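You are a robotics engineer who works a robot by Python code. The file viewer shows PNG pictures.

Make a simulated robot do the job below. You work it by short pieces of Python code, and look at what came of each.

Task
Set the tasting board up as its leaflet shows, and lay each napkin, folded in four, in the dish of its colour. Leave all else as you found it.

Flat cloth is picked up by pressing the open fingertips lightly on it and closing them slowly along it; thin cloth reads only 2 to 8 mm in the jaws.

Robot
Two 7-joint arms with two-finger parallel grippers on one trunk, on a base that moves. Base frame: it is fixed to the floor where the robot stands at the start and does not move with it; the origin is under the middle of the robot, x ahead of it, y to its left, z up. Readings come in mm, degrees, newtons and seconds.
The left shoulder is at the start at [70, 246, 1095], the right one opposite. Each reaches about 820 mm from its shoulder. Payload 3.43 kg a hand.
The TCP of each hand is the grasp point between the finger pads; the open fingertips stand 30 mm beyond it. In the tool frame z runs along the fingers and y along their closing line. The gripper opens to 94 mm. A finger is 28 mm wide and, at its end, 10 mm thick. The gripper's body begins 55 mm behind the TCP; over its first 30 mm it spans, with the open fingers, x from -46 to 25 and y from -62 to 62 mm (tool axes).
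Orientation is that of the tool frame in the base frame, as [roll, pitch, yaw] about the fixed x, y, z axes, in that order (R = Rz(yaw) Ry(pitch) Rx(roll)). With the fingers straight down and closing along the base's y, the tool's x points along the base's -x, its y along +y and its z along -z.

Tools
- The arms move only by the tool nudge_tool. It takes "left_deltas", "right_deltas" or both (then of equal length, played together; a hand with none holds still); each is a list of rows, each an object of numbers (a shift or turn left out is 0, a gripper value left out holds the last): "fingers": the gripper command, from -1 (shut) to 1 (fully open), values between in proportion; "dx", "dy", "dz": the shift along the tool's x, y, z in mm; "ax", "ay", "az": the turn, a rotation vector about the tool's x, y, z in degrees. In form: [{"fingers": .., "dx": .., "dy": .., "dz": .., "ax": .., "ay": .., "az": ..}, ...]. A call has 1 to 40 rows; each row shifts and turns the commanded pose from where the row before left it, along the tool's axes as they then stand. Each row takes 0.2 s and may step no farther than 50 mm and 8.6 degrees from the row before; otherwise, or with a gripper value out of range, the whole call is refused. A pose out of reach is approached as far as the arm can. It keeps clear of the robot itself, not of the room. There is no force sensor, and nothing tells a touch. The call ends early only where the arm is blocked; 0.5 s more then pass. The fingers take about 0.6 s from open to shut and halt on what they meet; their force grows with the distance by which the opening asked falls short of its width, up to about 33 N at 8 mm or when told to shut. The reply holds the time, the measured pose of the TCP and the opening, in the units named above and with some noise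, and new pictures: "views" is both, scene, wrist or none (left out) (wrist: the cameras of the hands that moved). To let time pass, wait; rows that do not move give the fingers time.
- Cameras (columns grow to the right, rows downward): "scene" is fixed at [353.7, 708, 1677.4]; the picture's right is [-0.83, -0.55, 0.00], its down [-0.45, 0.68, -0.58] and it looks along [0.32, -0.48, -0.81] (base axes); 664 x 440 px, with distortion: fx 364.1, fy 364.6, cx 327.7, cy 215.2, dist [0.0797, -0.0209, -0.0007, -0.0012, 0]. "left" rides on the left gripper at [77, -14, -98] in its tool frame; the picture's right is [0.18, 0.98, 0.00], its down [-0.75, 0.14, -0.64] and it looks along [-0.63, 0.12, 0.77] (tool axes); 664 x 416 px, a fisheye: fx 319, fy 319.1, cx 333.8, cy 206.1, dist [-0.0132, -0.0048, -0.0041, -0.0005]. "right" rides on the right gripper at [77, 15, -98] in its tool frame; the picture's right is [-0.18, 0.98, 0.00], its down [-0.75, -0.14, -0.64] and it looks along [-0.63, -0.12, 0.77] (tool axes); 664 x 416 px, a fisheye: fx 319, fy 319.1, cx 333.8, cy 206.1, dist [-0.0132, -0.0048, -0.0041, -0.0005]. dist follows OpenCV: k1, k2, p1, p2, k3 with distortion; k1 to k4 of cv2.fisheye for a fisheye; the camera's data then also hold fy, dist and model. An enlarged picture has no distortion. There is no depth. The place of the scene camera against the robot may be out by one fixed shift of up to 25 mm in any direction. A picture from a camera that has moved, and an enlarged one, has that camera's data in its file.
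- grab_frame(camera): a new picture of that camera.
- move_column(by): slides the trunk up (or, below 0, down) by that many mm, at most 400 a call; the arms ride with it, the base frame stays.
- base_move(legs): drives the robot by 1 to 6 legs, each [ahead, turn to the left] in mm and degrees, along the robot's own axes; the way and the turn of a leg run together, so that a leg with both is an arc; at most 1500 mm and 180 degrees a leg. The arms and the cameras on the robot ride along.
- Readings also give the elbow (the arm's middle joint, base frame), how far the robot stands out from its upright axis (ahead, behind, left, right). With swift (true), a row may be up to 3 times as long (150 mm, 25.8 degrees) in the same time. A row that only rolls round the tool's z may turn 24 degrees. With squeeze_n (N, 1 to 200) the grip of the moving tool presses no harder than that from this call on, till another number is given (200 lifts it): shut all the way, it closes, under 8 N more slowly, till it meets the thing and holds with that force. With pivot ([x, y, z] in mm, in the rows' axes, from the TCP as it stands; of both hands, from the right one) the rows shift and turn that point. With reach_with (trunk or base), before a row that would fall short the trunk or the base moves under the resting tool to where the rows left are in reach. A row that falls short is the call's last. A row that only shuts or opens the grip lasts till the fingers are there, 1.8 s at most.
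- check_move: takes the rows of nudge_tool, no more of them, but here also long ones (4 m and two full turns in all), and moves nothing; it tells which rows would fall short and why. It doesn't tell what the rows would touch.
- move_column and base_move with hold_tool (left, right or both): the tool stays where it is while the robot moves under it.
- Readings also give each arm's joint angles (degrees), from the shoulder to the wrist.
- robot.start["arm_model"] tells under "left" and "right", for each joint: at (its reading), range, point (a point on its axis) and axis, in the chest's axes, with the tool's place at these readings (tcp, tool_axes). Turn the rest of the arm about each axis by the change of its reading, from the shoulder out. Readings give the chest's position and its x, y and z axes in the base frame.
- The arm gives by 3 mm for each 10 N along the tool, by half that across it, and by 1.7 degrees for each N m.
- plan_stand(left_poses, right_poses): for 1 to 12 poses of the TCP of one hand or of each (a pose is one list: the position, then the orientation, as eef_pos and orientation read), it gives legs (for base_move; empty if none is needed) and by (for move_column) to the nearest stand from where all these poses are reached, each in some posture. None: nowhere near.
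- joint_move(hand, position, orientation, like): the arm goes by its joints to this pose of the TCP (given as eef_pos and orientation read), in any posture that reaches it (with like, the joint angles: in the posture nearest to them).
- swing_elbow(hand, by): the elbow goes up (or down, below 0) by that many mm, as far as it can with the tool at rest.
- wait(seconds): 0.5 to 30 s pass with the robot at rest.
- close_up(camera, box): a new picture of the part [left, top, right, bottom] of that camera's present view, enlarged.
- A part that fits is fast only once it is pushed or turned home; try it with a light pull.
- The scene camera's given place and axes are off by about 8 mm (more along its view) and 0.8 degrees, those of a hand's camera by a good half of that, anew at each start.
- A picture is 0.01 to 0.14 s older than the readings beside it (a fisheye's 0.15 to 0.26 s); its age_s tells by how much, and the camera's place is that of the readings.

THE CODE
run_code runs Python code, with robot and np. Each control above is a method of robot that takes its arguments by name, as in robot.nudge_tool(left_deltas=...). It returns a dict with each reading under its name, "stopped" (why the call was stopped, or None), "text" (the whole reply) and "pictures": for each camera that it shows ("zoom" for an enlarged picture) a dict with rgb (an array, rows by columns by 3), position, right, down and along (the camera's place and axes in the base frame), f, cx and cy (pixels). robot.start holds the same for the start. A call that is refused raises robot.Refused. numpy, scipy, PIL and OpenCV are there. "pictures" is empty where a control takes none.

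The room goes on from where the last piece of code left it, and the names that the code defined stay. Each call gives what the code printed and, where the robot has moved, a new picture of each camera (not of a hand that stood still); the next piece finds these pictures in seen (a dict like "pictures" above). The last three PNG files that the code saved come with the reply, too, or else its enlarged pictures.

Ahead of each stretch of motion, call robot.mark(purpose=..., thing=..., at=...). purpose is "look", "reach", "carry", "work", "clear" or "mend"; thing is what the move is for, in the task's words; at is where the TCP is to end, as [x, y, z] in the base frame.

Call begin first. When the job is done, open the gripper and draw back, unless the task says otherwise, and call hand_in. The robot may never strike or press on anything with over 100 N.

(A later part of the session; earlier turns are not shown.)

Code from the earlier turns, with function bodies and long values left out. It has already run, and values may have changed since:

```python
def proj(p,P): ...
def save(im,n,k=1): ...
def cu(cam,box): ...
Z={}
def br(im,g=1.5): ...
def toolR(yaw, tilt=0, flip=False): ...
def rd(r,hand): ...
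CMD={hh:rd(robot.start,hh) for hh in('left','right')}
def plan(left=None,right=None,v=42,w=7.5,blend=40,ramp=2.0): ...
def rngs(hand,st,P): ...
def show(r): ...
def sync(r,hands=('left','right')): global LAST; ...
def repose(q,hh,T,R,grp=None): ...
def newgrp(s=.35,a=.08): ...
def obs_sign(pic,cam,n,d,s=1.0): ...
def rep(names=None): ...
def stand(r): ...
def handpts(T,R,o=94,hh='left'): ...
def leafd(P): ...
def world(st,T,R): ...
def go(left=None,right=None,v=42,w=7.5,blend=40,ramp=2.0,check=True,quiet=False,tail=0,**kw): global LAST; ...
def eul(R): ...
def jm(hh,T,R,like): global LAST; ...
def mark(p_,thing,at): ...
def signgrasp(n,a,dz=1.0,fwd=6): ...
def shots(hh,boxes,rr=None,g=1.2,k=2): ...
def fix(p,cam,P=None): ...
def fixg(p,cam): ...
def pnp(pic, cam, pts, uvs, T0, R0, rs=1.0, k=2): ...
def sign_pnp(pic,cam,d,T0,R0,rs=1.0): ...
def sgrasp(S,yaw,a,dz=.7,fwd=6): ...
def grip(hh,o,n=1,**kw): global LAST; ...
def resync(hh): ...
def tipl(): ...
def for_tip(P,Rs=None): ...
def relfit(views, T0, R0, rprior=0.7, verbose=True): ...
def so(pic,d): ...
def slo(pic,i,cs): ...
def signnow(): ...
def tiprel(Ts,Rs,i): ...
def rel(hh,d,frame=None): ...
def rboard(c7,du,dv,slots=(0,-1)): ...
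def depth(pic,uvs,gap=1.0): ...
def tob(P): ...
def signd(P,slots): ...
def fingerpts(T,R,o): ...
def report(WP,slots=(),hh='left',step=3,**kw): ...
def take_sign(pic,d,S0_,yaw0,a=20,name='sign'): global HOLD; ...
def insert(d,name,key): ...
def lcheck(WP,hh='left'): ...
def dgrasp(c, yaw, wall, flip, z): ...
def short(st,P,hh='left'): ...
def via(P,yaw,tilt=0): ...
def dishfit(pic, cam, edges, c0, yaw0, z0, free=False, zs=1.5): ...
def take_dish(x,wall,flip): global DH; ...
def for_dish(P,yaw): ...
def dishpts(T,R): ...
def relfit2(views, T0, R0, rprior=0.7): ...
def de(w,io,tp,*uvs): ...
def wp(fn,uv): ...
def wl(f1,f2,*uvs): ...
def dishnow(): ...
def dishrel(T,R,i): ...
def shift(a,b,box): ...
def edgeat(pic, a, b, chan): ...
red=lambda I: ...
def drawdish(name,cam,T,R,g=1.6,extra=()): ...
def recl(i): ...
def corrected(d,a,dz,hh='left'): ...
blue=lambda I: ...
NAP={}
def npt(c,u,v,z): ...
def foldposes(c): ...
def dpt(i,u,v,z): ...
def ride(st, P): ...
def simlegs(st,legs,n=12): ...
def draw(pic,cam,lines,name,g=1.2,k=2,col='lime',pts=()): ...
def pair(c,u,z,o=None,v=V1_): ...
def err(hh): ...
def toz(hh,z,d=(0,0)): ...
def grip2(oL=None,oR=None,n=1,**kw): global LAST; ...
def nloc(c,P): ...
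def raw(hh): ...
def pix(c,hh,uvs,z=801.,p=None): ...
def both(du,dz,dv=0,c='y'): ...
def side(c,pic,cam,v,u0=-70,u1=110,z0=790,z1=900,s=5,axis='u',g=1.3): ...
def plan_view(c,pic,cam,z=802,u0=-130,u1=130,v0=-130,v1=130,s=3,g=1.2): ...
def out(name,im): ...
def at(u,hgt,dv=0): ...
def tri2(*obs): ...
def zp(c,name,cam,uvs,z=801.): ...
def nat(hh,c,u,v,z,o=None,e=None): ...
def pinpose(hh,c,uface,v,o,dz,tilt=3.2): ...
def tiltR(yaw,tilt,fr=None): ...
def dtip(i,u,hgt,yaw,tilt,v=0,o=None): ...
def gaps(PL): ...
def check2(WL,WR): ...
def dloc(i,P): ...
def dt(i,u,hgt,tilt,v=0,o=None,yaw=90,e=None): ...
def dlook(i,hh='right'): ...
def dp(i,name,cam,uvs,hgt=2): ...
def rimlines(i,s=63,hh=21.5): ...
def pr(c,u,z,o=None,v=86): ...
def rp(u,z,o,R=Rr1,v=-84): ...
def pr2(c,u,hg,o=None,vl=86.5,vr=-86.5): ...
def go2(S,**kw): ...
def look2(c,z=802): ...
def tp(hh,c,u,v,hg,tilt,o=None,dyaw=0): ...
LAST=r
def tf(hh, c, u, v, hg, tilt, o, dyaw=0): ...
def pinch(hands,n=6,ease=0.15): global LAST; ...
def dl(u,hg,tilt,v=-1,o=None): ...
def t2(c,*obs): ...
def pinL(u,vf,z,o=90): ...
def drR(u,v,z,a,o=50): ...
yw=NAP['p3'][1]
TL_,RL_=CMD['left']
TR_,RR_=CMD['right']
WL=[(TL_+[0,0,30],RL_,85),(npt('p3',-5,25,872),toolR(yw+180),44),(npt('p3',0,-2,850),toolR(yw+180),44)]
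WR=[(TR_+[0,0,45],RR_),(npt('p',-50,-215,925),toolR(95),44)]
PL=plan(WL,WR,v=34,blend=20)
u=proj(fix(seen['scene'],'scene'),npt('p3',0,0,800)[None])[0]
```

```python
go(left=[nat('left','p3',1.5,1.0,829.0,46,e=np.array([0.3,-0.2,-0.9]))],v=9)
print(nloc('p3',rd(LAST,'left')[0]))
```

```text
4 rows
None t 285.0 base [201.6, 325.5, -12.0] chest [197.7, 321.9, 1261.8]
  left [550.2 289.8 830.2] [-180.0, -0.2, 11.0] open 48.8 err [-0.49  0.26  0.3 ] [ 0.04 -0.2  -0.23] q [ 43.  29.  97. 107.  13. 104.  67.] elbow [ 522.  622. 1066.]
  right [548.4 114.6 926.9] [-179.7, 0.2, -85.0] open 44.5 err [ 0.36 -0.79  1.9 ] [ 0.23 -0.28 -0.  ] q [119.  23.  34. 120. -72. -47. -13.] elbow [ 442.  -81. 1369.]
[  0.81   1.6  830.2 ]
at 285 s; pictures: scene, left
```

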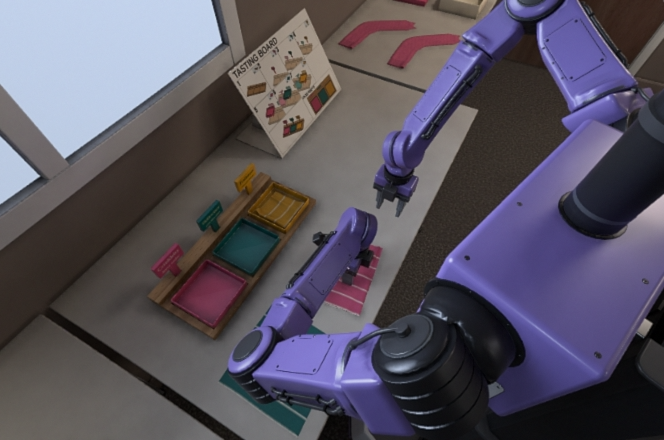

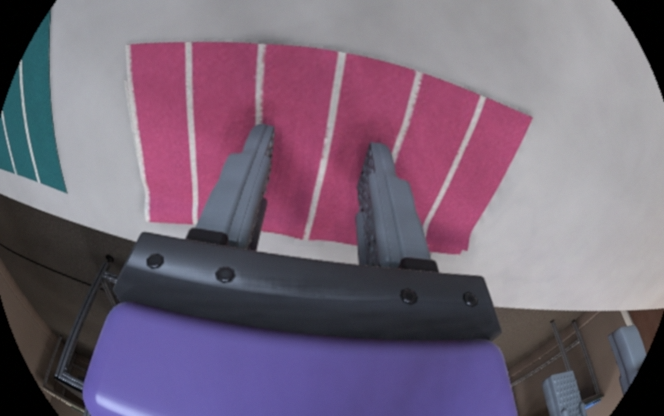

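```python
T,R=CMD['left']
go(left=[(T+[0,0,-2],R)],v=10)
pinch(['left'],n=5,ease=0.0)
shots('left',{'l2':[260,30,400,200],'l':[100,0,570,320]},g=1.3)
out('pv',plan_view('p3',Z['l'],'left',802,u0=-80,u1=80,s=4)); print(nloc('p3',rd(LAST,'left')[0]))
```

```text
1 rows
None t 285.6 base [201.6, 325.5, -12.0] chest [196.9, 321.6, 1260.1]
  left [550.2 289.8 830.1] [-180.0, -0.2, 11.1] open 45.6 err [-0.49  0.26  2.2 ] [ 0.04 -0.2  -0.13] q [ 43.  29.  97. 107.  13. 104.  67.] elbow [ 522.  622. 1066.]
  right [545.9 116.9 927. ] [-179.7, 0.2, -85.0] open 44.5 err [-2.14  1.51  2.  ] [ 0.23 -0.28 -0.  ] q [119.  23.  34. 120. -72. -47. -13.] elbow [ 442.  -81. 1369.]
None t 292.1 base [201.6, 325.5, -12.0] chest [196.9, 321.6, 1260.0]
  left [550.1 289.5 830.1] [179.9, -0.4, 11.2] open 8.2 err [-0.59 -0.04  2.2 ] [-0.02 -0.41 -0.03] q [ 43.  29.  97. 107.  13. 104.  68.] elbow [ 521.  620. 1064.]
  right [545.9 116.9 927. ] [-179.7, 0.2, -85.0] open 44.5 err [-2.14  1.51  2.  ] [ 0.23 -0.28 -0.  ] q [119.  23.  34. 120. -72. -47. -13.] elbow [ 442.  -81. 1369.]
left given cam offset [ 77.01 -14.58 -99.29]
[  0.66   1.33 830.1 ]
at 292 s; pictures: scene, left, l2.png, l.png, pv.png
```

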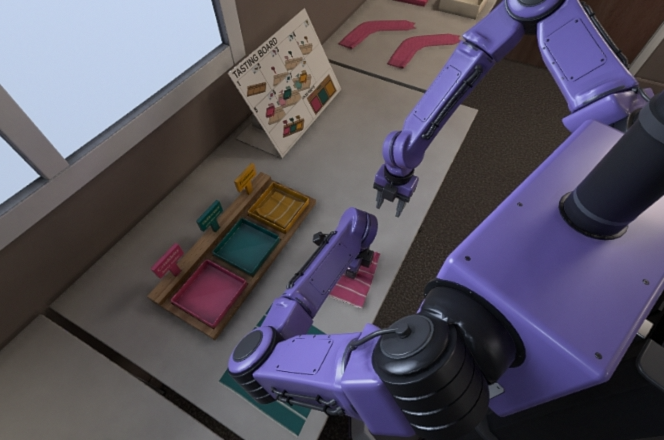

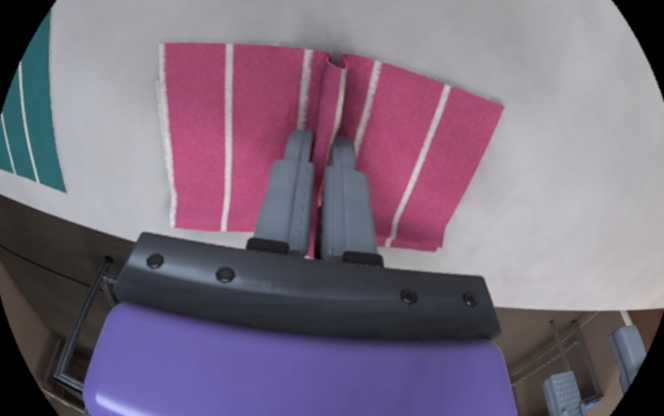

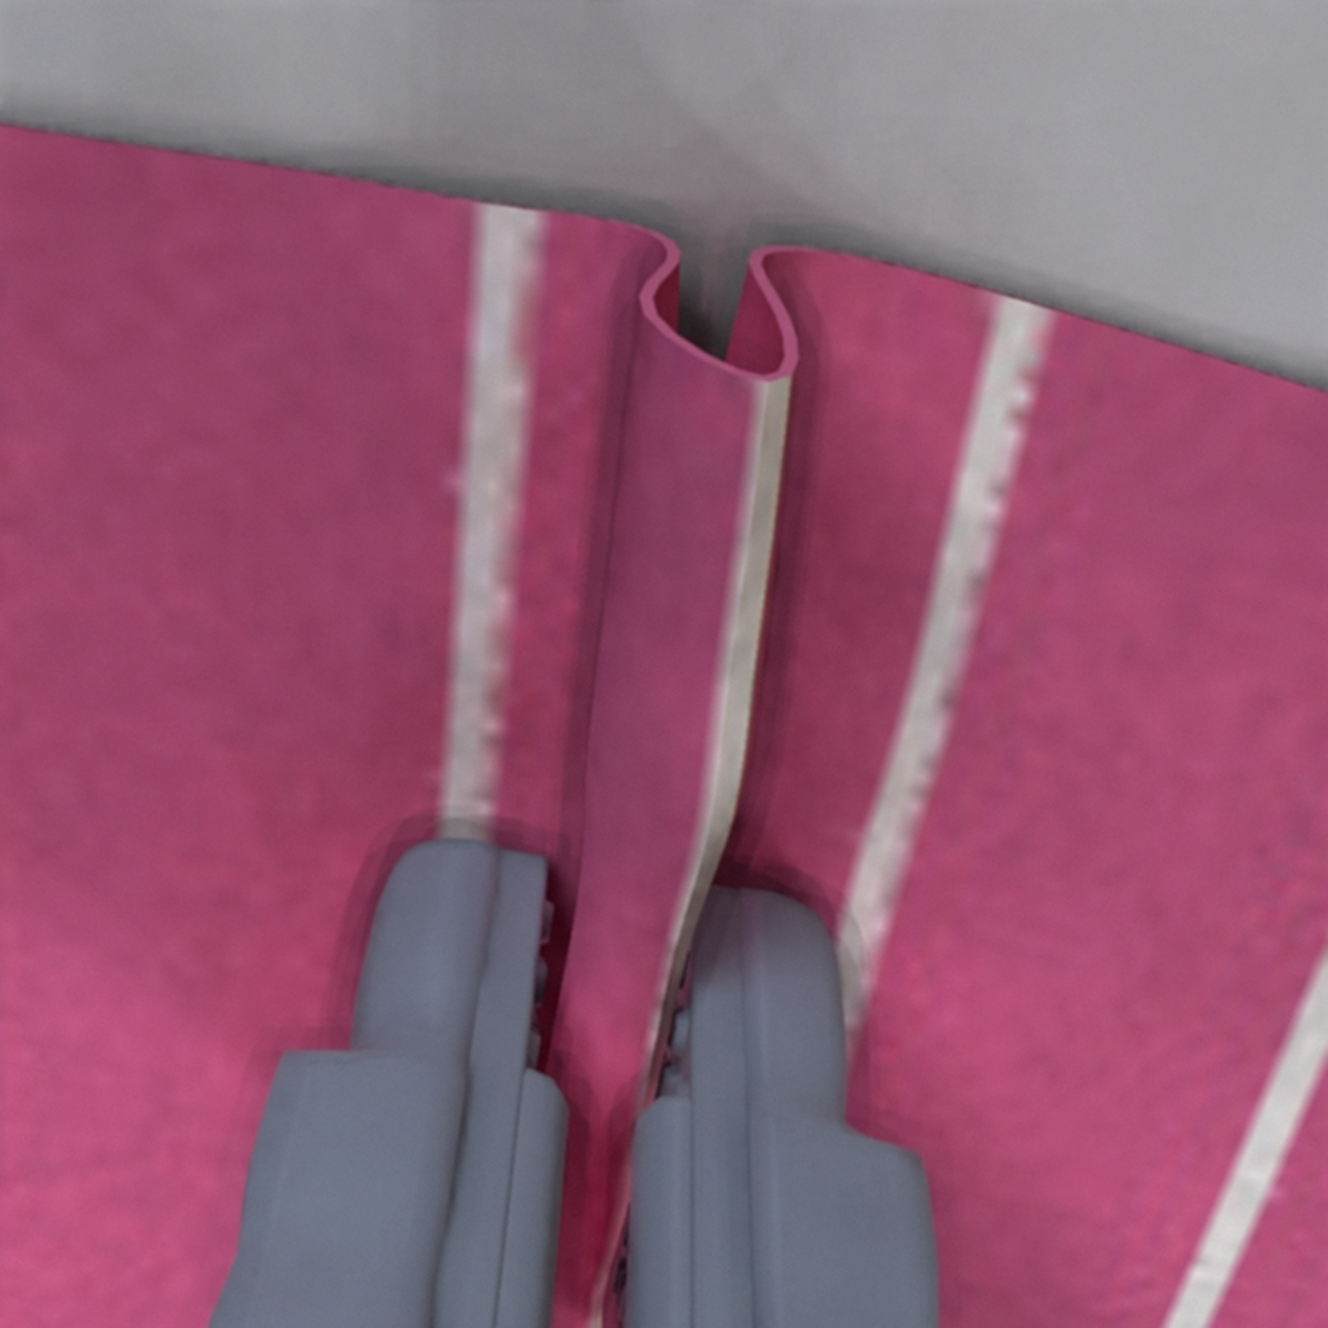

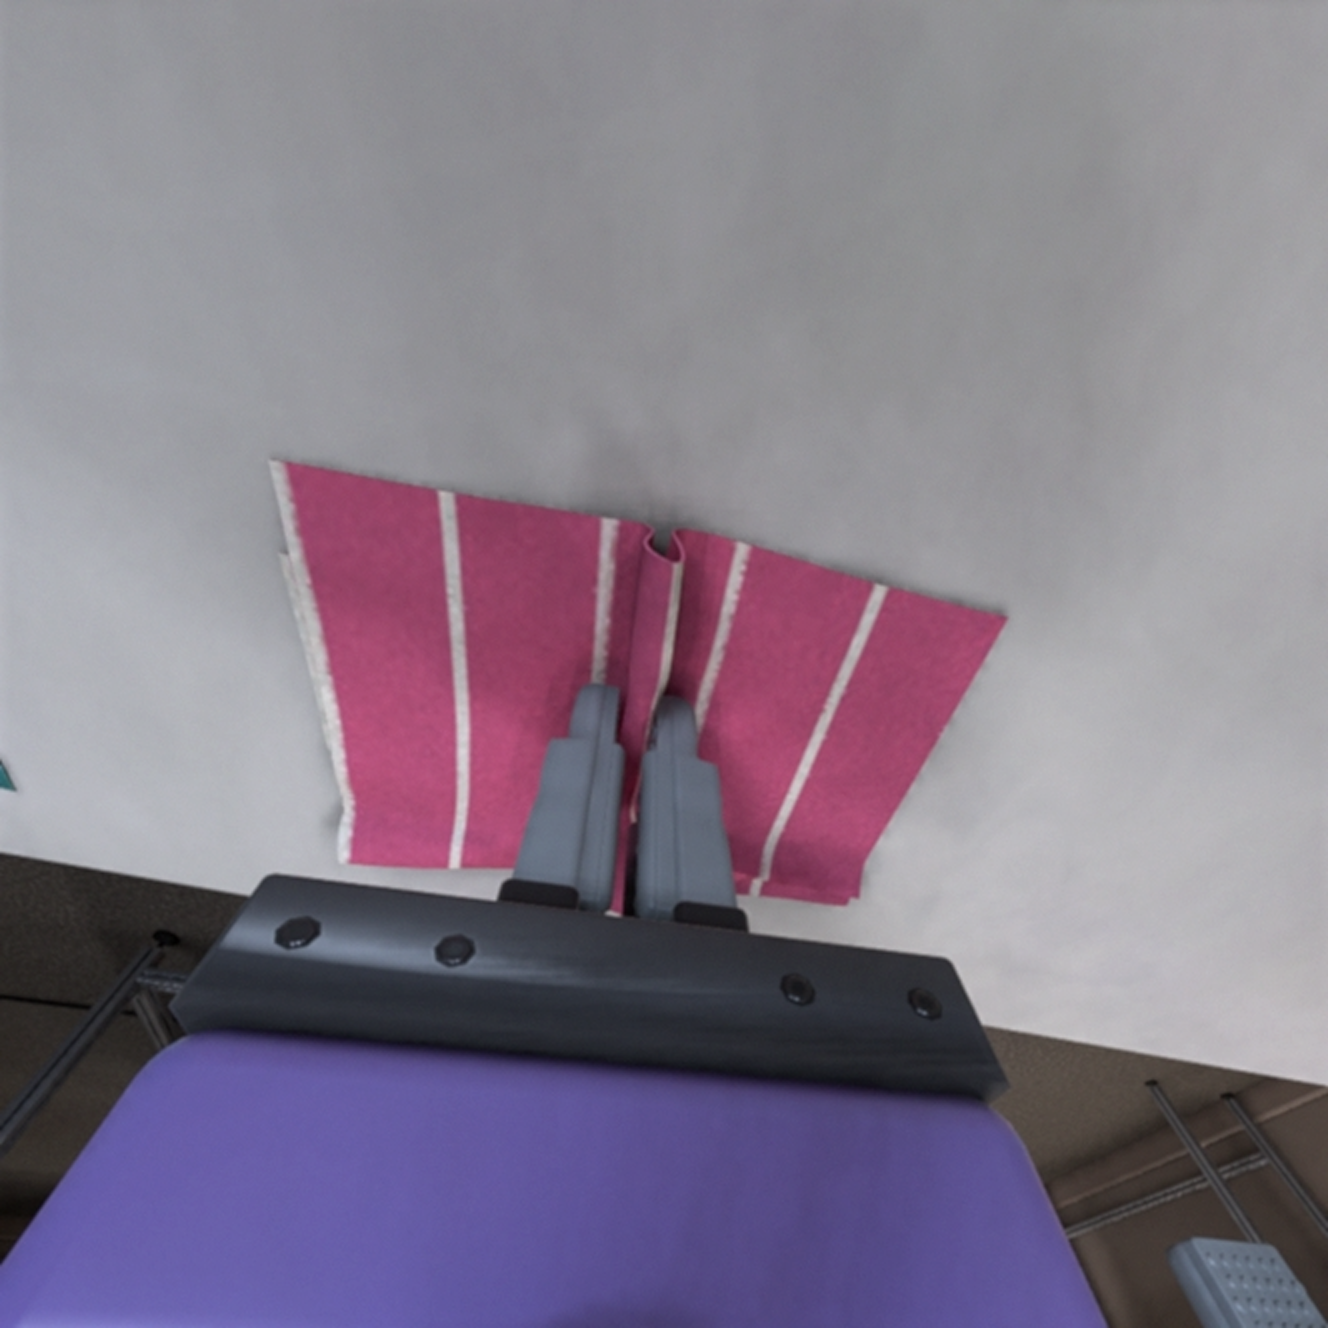

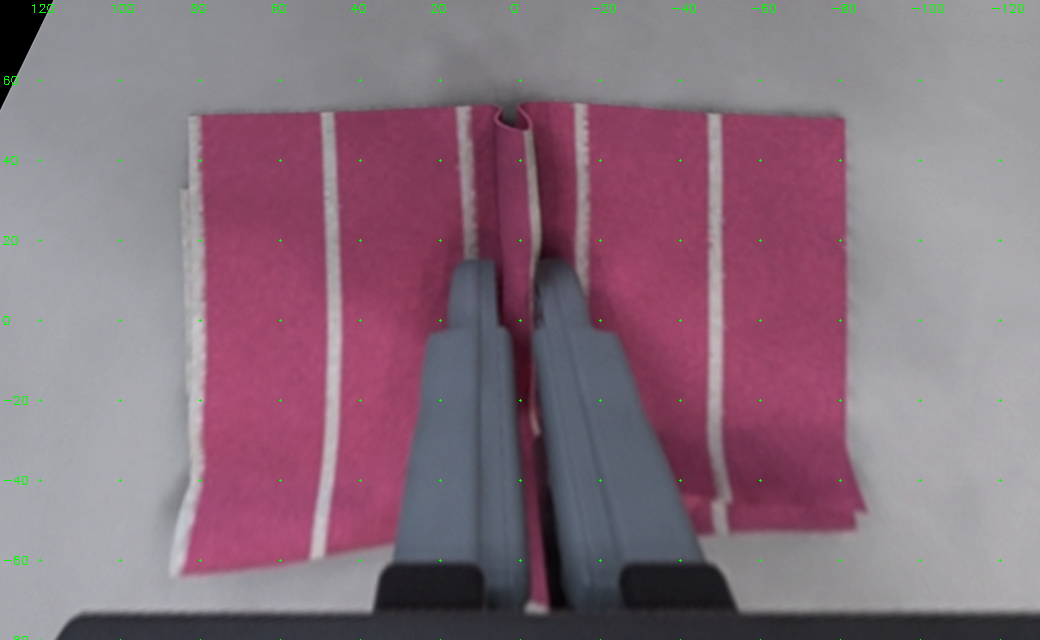

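```python
mark('mend','pink napkin',rd(LAST,'left')[0])
r=robot.nudge_tool(left_deltas=[dict(fingers=14/47-1,dz=-1.5),dict(fingers=14/47-1,dz=-0.5),dict(fingers=-1)]); LAST=r
CMD['left']=(CMD['left'][0]+[0,0,2],CMD['left'][1]); show(r)
shots('left',{'l2':[260,30,400,200]},g=1.3)
```

```text
None t 297.6 base [201.6, 325.5, -12.0] chest [197.3, 321.4, 1260.0]
  left [551.  290.4 830.9] [179.9, -0.4, 11.2] open 7.9 err [0.31 0.86 1.  ] [-0.02 -0.41 -0.03] q [ 43.  29.  97. 107.  13. 104.  68.] elbow [ 521.  620. 1064.]
  right [545.9 116.8 927.1] [-179.7, 0.2, -85.0] open 44.5 err [-2.14  1.41  2.1 ] [ 0.23 -0.28 -0.  ] q [119.  23.  34. 120. -72. -47. -13.] elbow [ 443.  -83. 1371.]
left given cam offset [ 75.97 -13.47 -98.6 ]
at 298 s; pictures: scene, l2.png
```

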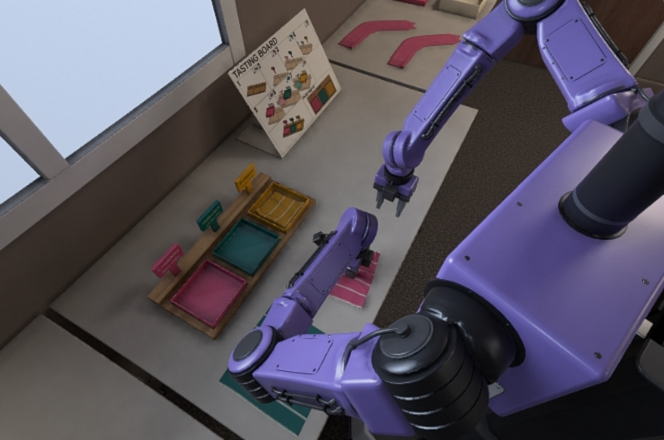

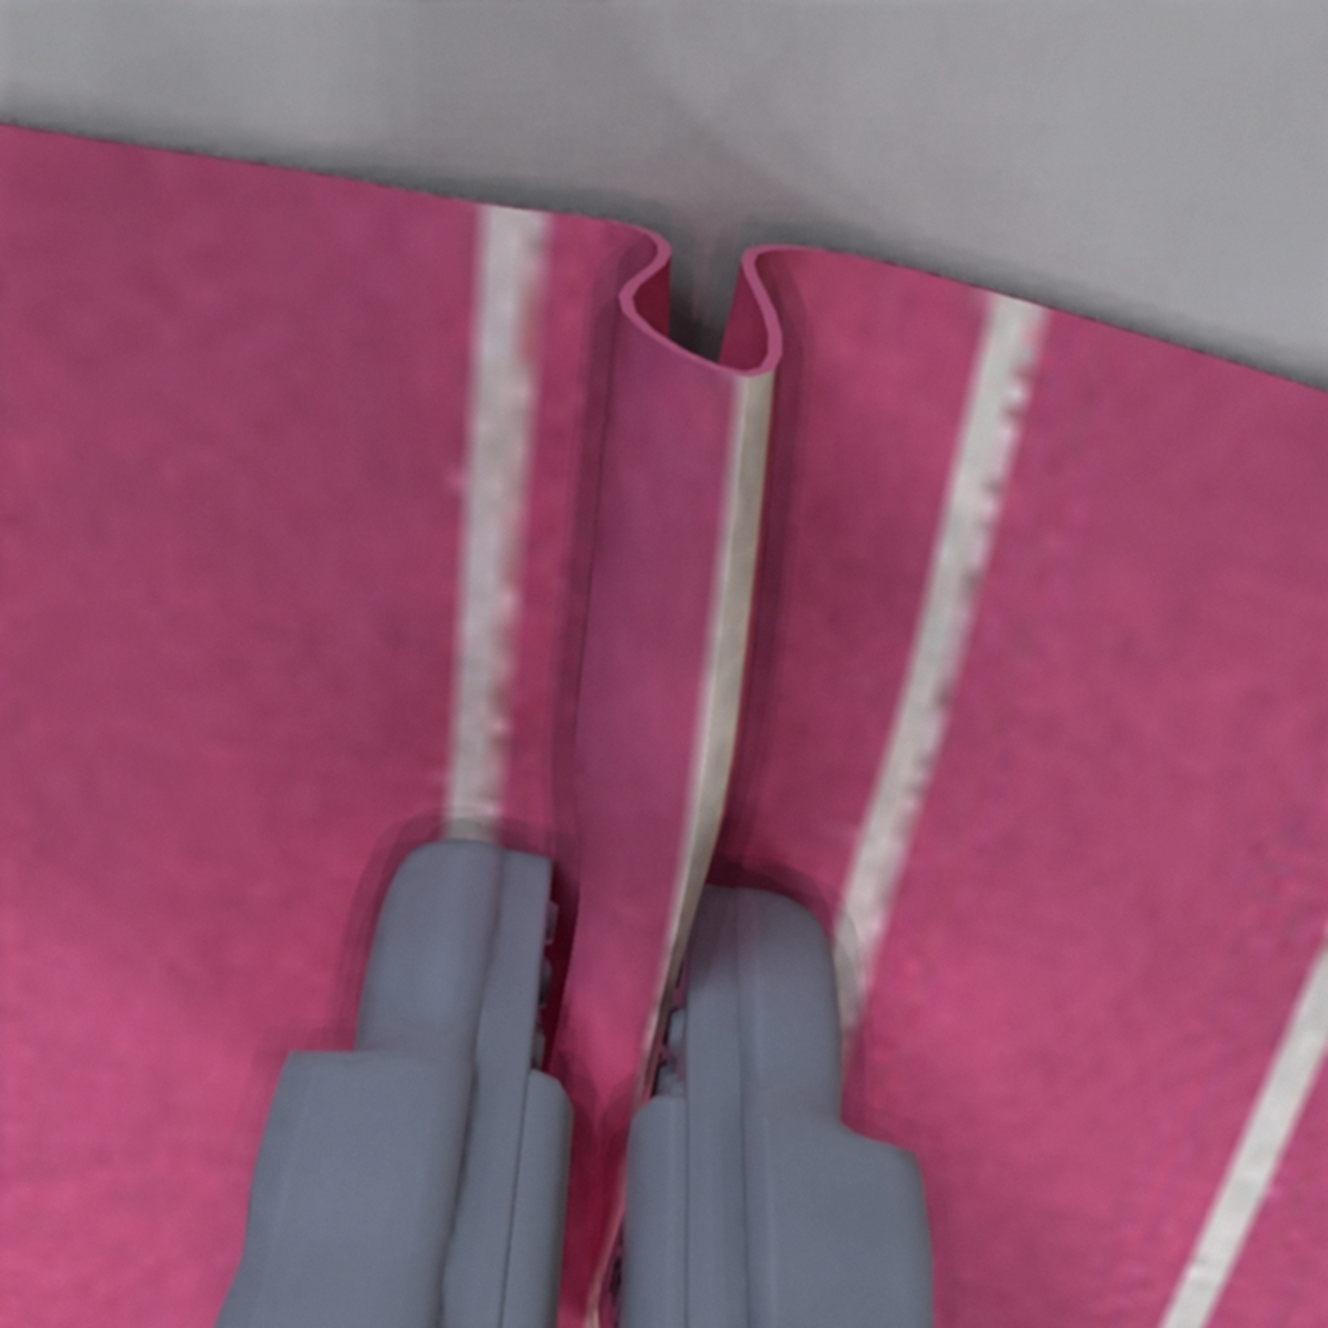

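```python
mark('carry','pink napkin',dl(68,92,29)[0])
T,R=CMD['left']; T0=T.copy()
go(left=[(T+[0,0,28],R)],v=7)
shots('left',{'l2':[260,30,400,200]},g=1.3)
shots('right',{'r':[290,200,400,300]},g=1.4)
```

```text
6 rows
None t 299.2 base [201.6, 325.5, -12.0] chest [199.6, 321.7, 1261.5]
  left [550.6 290.1 855.5] [179.9, -0.4, 11.2] open 7.9 err [-0.09  0.56 -2.4 ] [-0.02 -0.41 -0.03] q [ 45.  30.  97. 110.  14. 107.  68.] elbow [ 533.  623. 1077.]
  right [546.3 116.8 927. ] [-179.7, 0.2, -85.0] open 44.5 err [-1.74  1.41  2.  ] [ 0.23 -0.28 -0.  ] q [119.  23.  34. 120. -72. -47. -13.] elbow [ 443.  -83. 1371.]
left given cam offset [ 75.32 -14.82 -98.7 ]
right given cam offset [ 79.38  13.09 -97.15]
at 299 s; pictures: scene, left, l2.png, r.png
```

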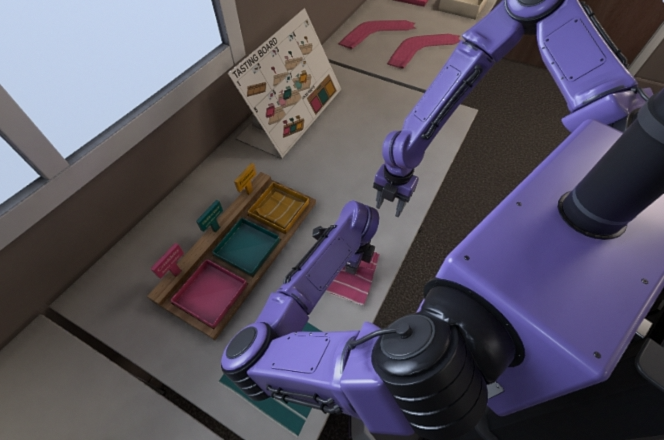

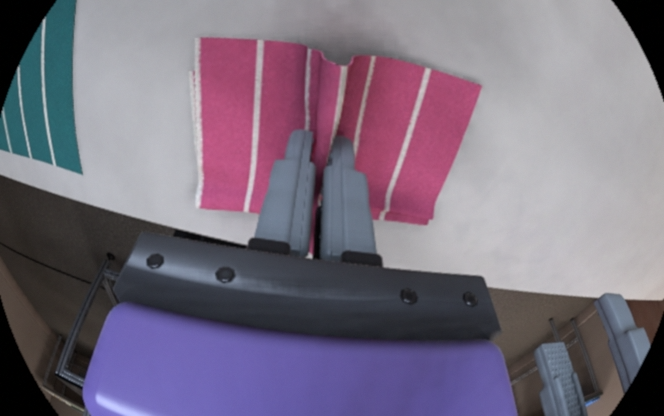

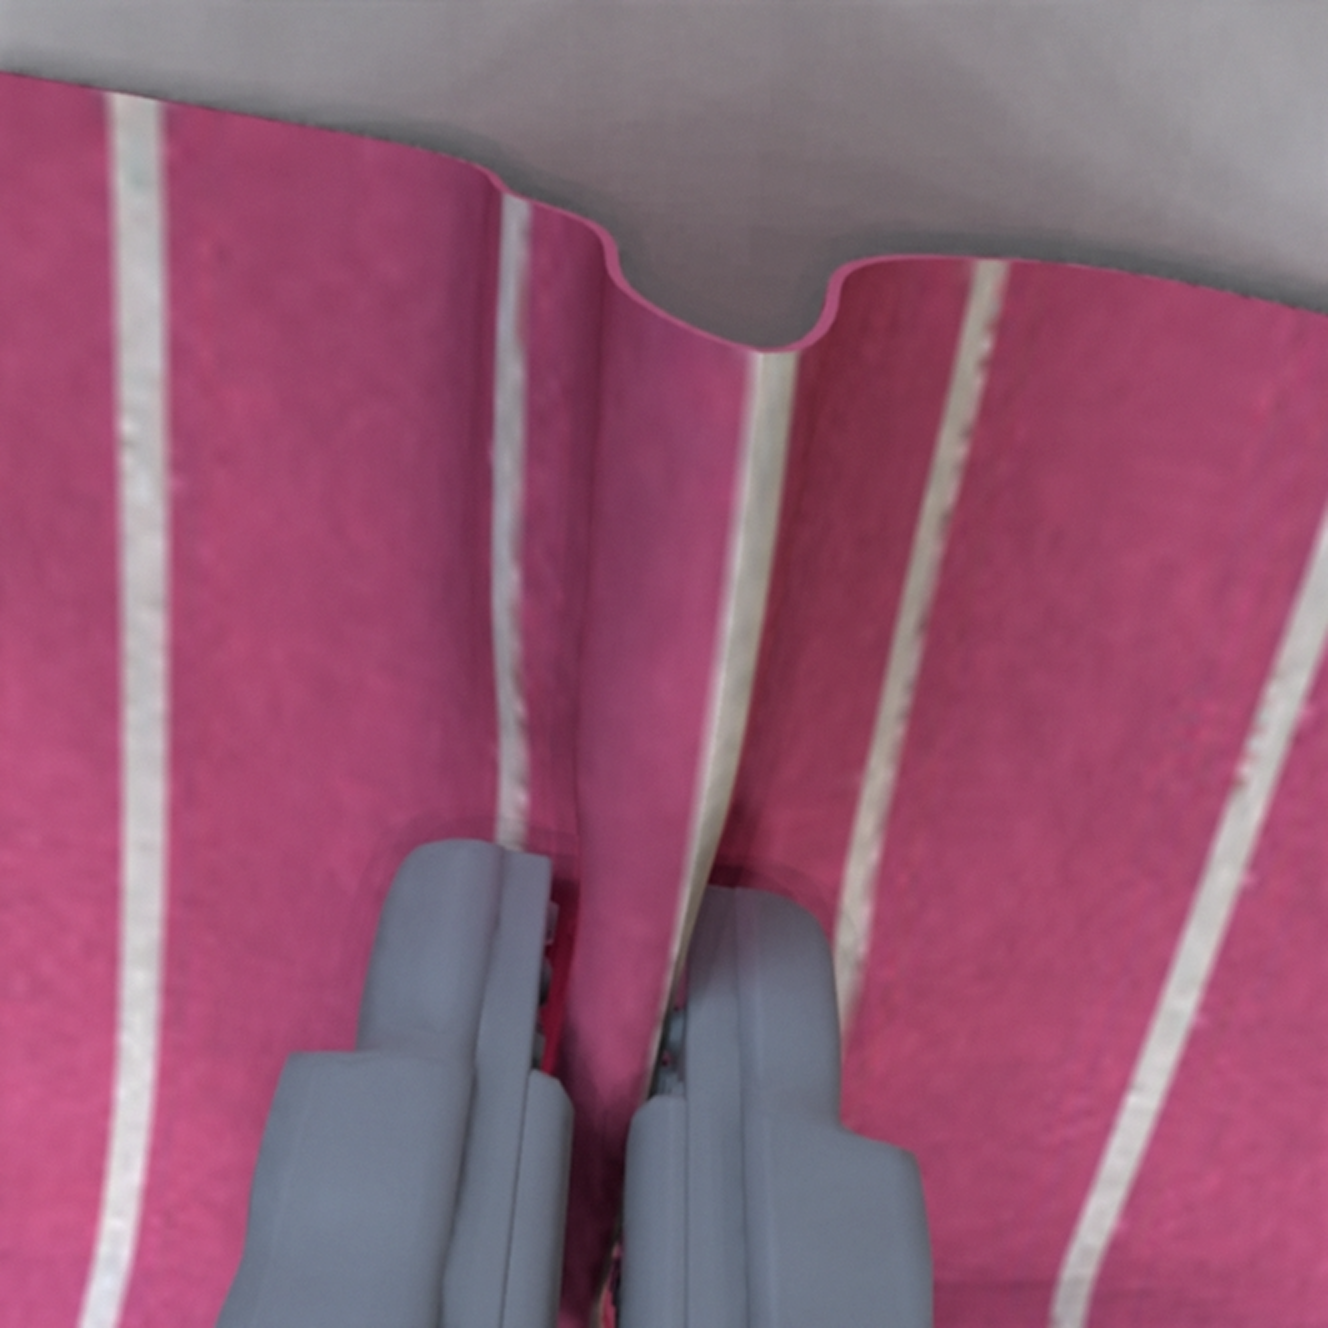

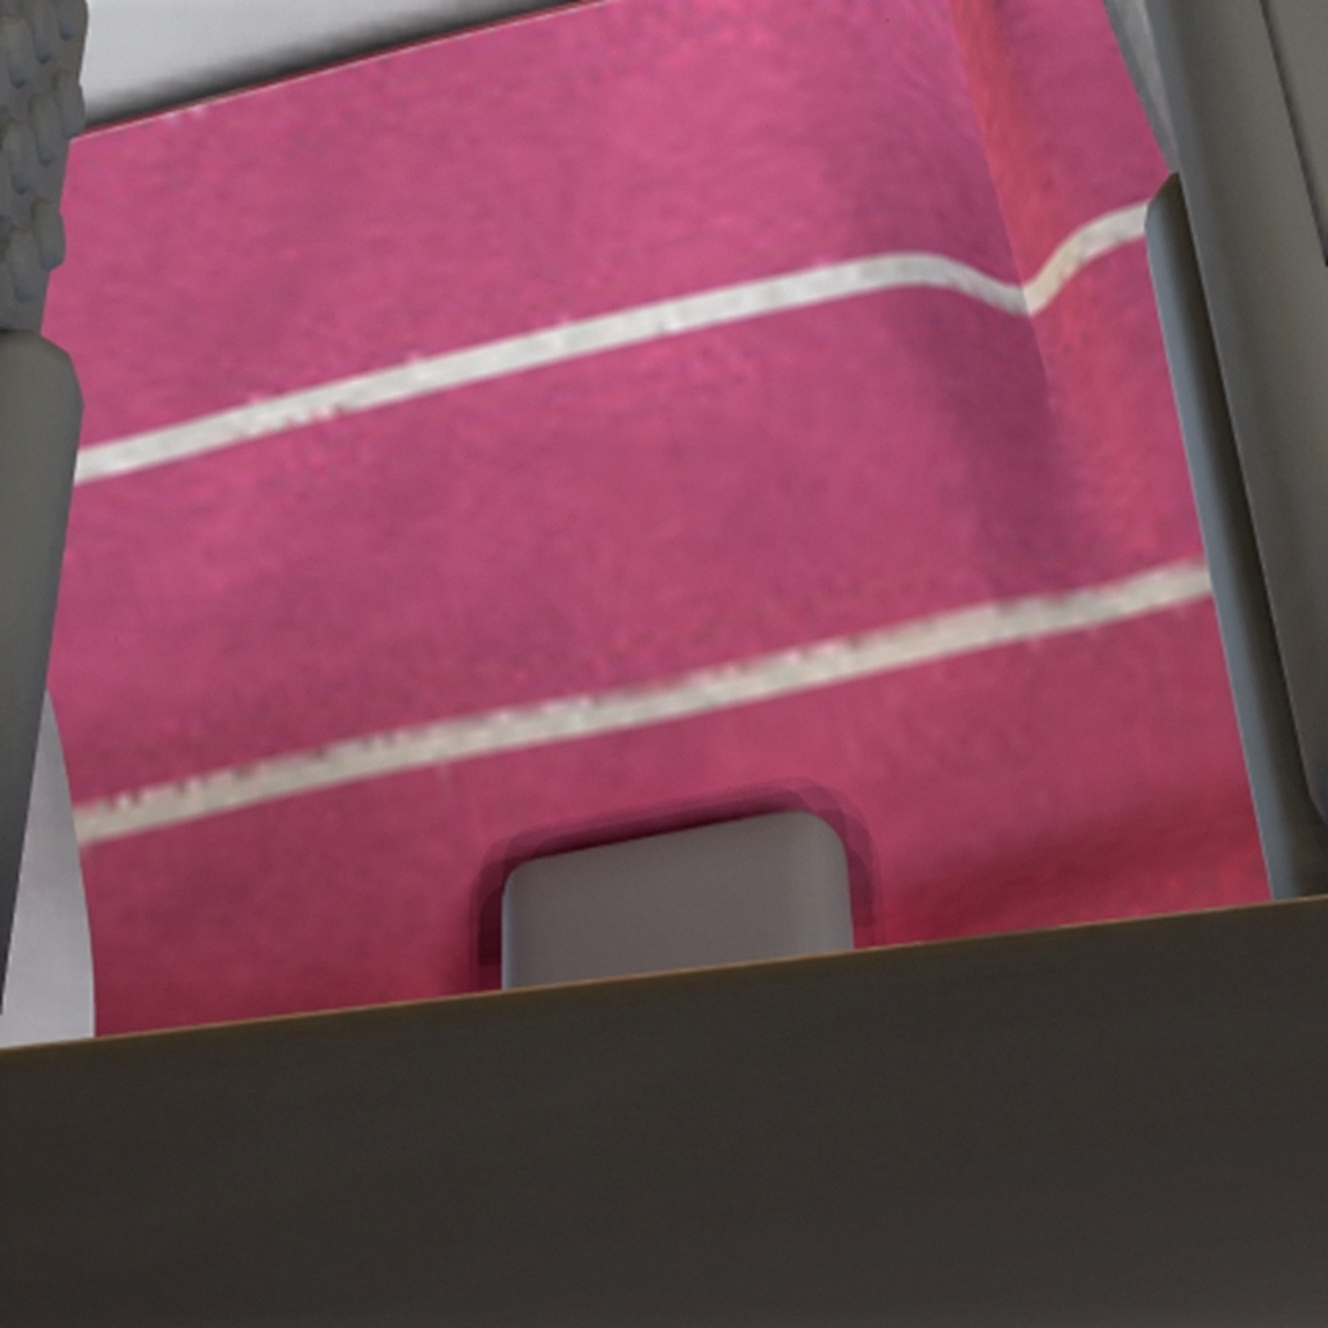

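```python
go(left=[(T0+[0,0,108],R)],v=13)
shots('left',{'l2':[240,10,420,200]},g=1.3)
u=proj(fix(seen['scene'],'scene'),rd(LAST,'left')[0][None]-[0,0,70])[0]
Z['sc']=cu('scene',[int(u[0]-50),int(u[1]-45),int(u[0]+50),int(u[1]+45)]); save(br(Z['sc']['rgb'],1.4),'sc.png',2)
```

```text
8 rows
None t 301.1 base [201.6, 325.6, -12.0] chest [199.6, 321.7, 1262.0]
  left [550.2 288.9 938. ] [179.9, -0.4, 11.2] open 7.9 err [-0.49 -0.64  0.1 ] [-0.02 -0.41 -0.03] q [ 53.  31. 100. 119.  18. 118.  66.] elbow [ 553.  624. 1107.]
  right [546.3 116.8 926.9] [-179.7, 0.2, -85.0] open 44.5 err [-1.74  1.41  1.9 ] [ 0.23 -0.28 -0.  ] q [119.  23.  34. 120. -72. -47. -13.] elbow [ 441.  -79. 1367.]
left given cam offset [ 76.71 -15.66 -98.49]
at 302 s; pictures: scene, left, l2.png, sc.png
```

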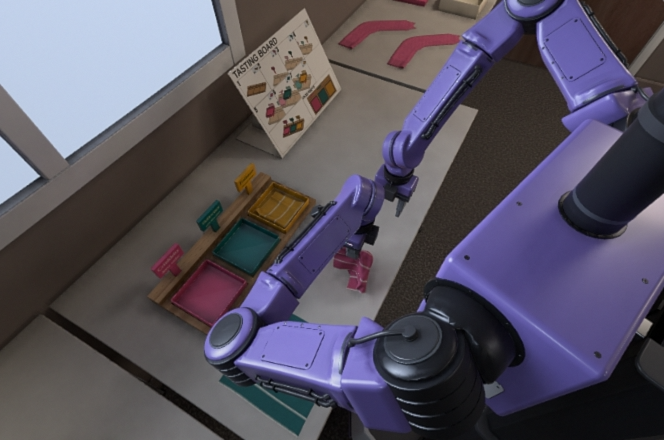

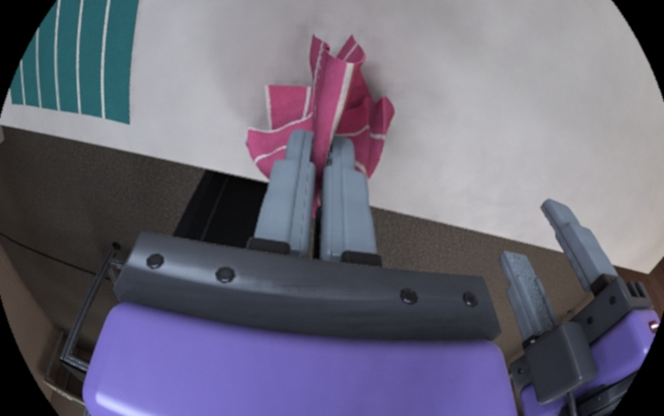

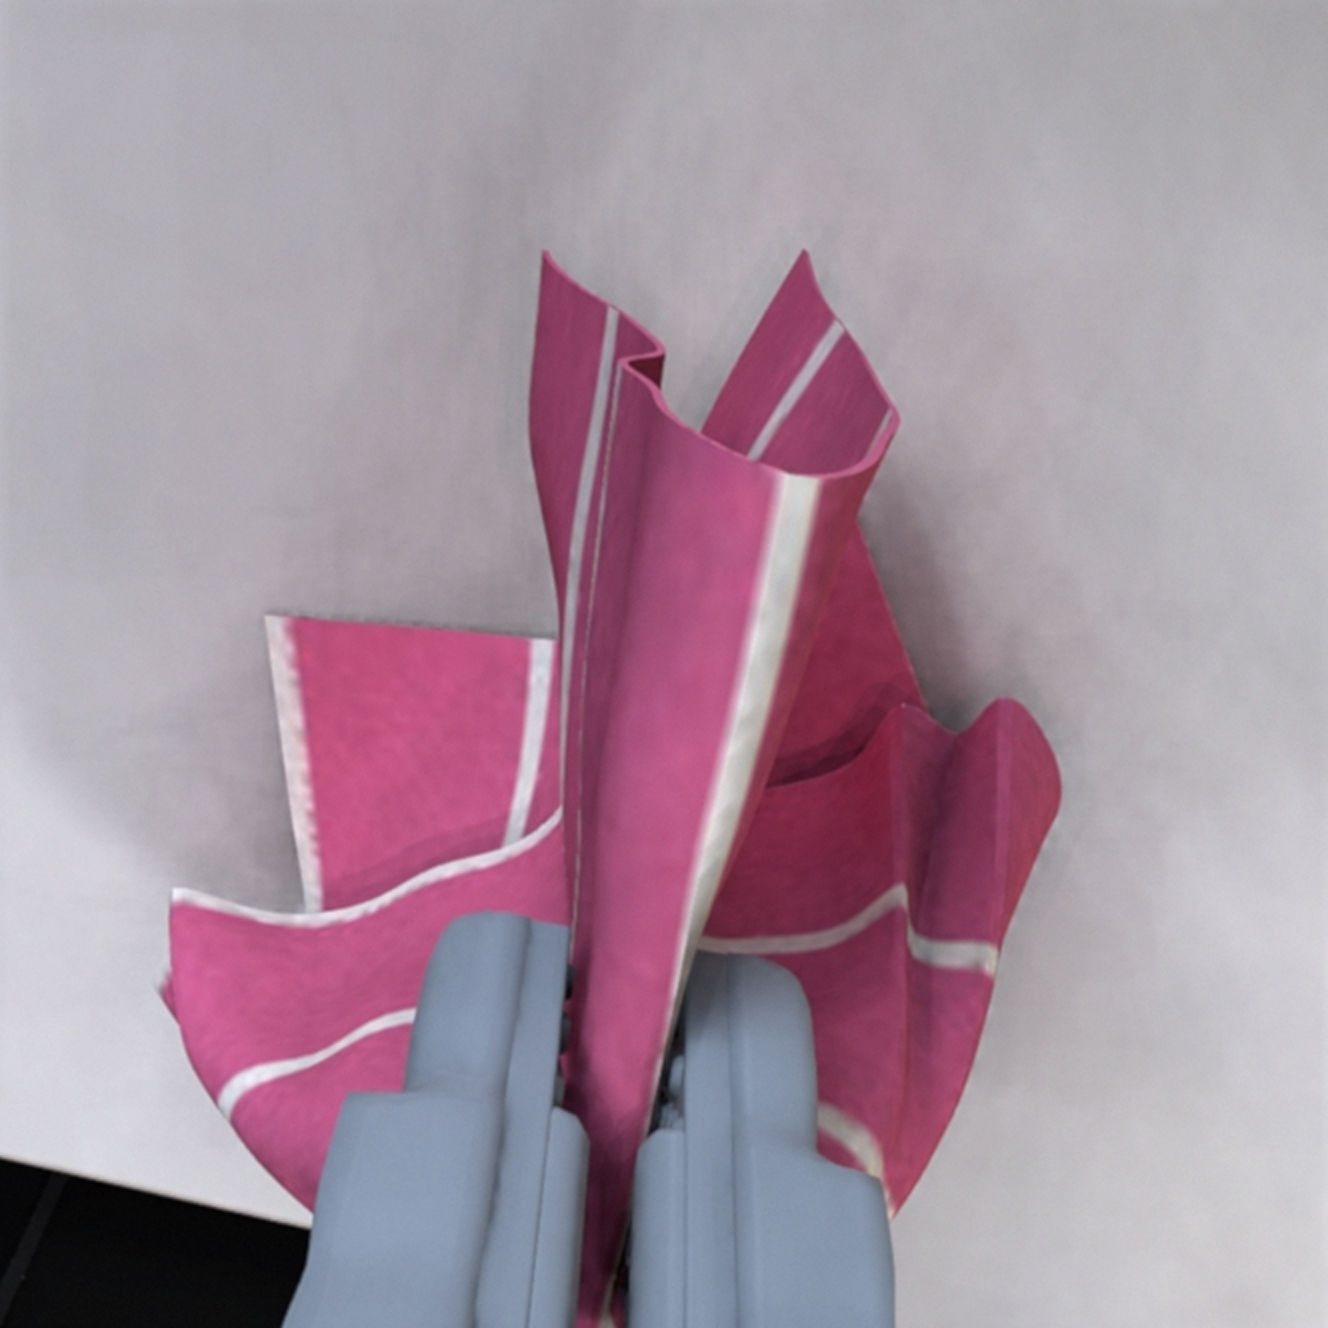

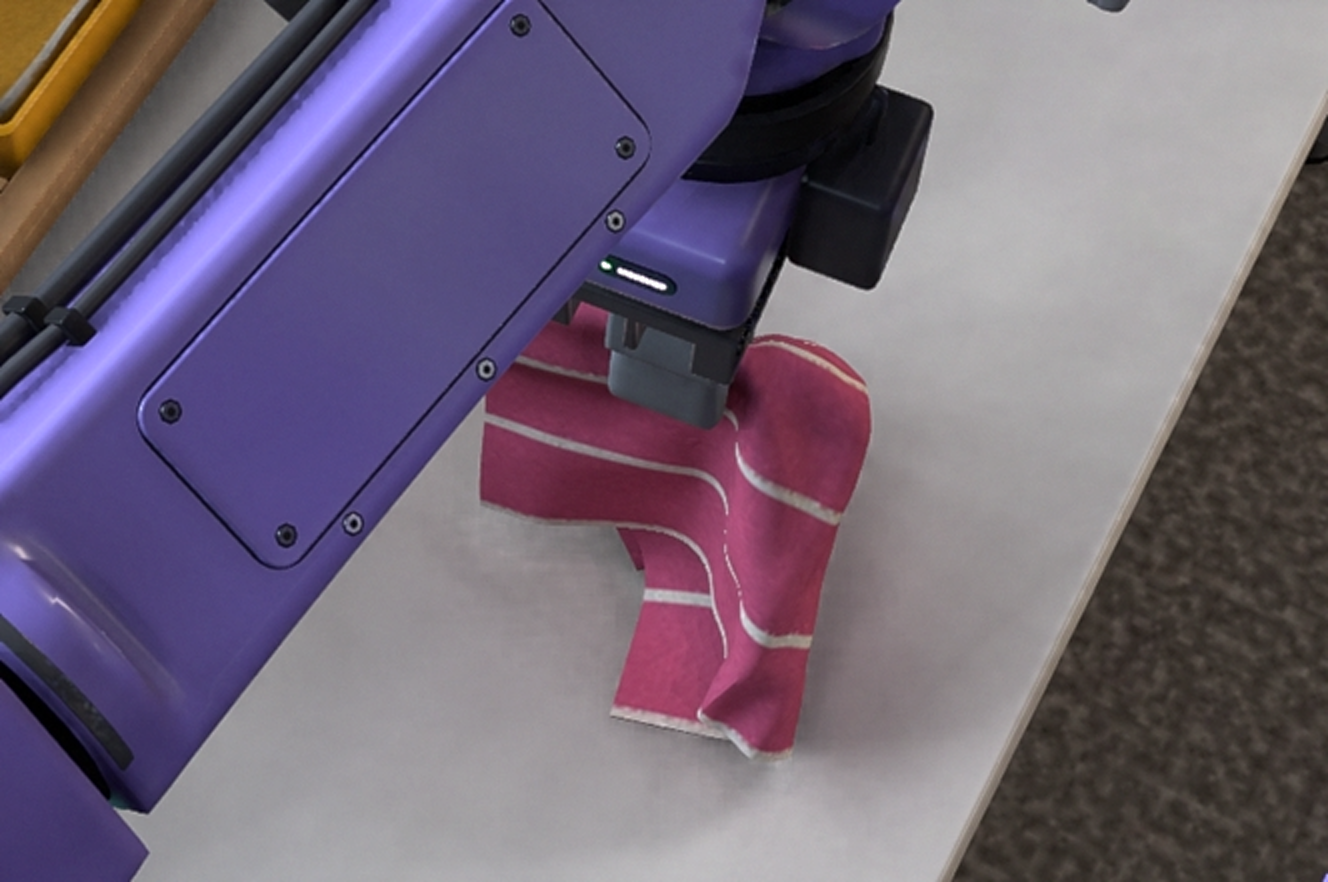

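```python
shots('right',{'r':[250,130,450,300]},g=1.4)
L_,S_,R_=Z['l2'],Z['sc'],Z['r']
for n,a,b in[('BL',(266,616),(611,715)),('TL',(545,251),(482,503)),('top white bend',(175,890),(700,714)),('white apex',(160,988),(790,752))]:
    print(n,t2('p3',(L_,'left',a),(S_,'scene',b)))
print(zp('p3','l2','left',[(266,616),(540,640),(160,988),(855,520),(920,700),(905,705),(1005,700)],802))
print(nloc('p3',rd(LAST,'left')[0]),nloc('p3',rd(LAST,'right')[0]))
```

```text
right given cam offset [ 79.46  13.3  -96.95]
BL (array([ -4.11,  47.26, 802.01]), [0.1, 0.1])
TL (array([ 46.65,  16.71, 829.33]), [0.6, 0.6])
top white bend (array([-28.38,  51.55, 833.03]), [0.5, 0.5])
white apex (array([-49.84,  52.22, 825.88]), [4.5, 4.5])
[[ -4.   47.3 802. ]
 [ -0.4  12.7 802. ]
 [-60.2  60.2 802. ]
 [ 21.4 -23.5 802. ]
 [  1.4 -37.3 802. ]
 [  0.4 -35.6 802. ]
 [  3.5 -48.3 802. ]]
[  0.64   0.72 938.  ] [ -36.71 -167.32  926.9 ]
at 302 s; pictures: r.png
```

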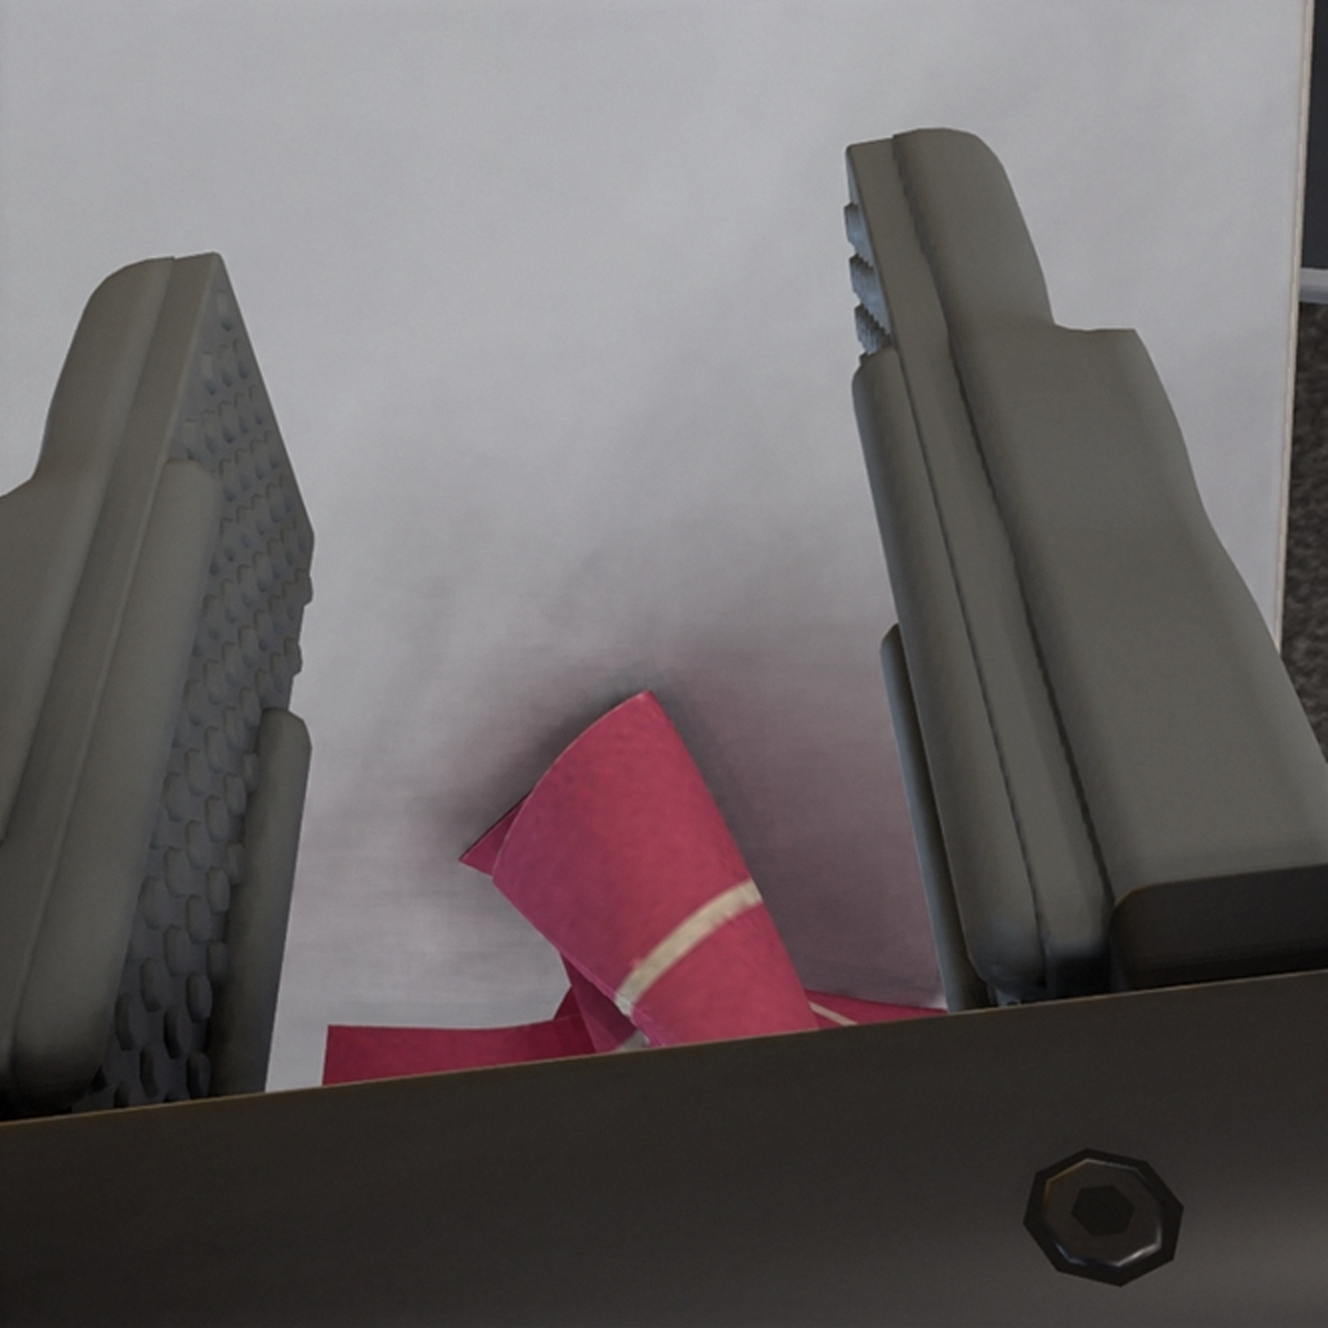

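```python
mark('mend','pink napkin',npt('p3',-28,0,840))
T,R=CMD['left']
go(left=[(npt('p3',-16,0,897),R)],v=9)
def look3():
    shots('left',{'l2':[200,10,460,240]},g=1.3); shots('right',{'r':[250,130,450,300]},g=1.4)
    u=proj(fix(seen['scene'],'scene'),npt('p3',-10,0,820)[None])[0]
    Z['sc']=cu('scene',[int(u[0]-50),int(u[1]-45),int(u[0]+50),int(u[1]+45)]); save(br(Z['sc']['rgb'],1.4),'sc.png',2)
look3()
```

```text
7 rows
None t 303.6 base [201.6, 325.5, -12.0] chest [199.6, 321.7, 1262.0]
  left [535.1 284.  897.8] [179.9, -0.4, 11.2] open 7.9 err [ 1.08 -0.95  0.8 ] [-0.02 -0.41 -0.03] q [ 49.  30.  97. 116.  14. 114.  69.] elbow [ 540.  620. 1089.]
  right [546.3 116.7 926.9] [-179.7, 0.2, -85.0] open 44.5 err [-1.74  1.31  1.9 ] [ 0.23 -0.28 -0.  ] q [118.  23.  34. 120. -72. -47. -13.] elbow [ 441.  -79. 1367.]
left given cam offset [ 74.63 -14.96 -97.51]
right given cam offset [ 79.35  13.39 -96.85]
at 304 s; pictures: scene, left, l2.png, r.png, sc.png
```

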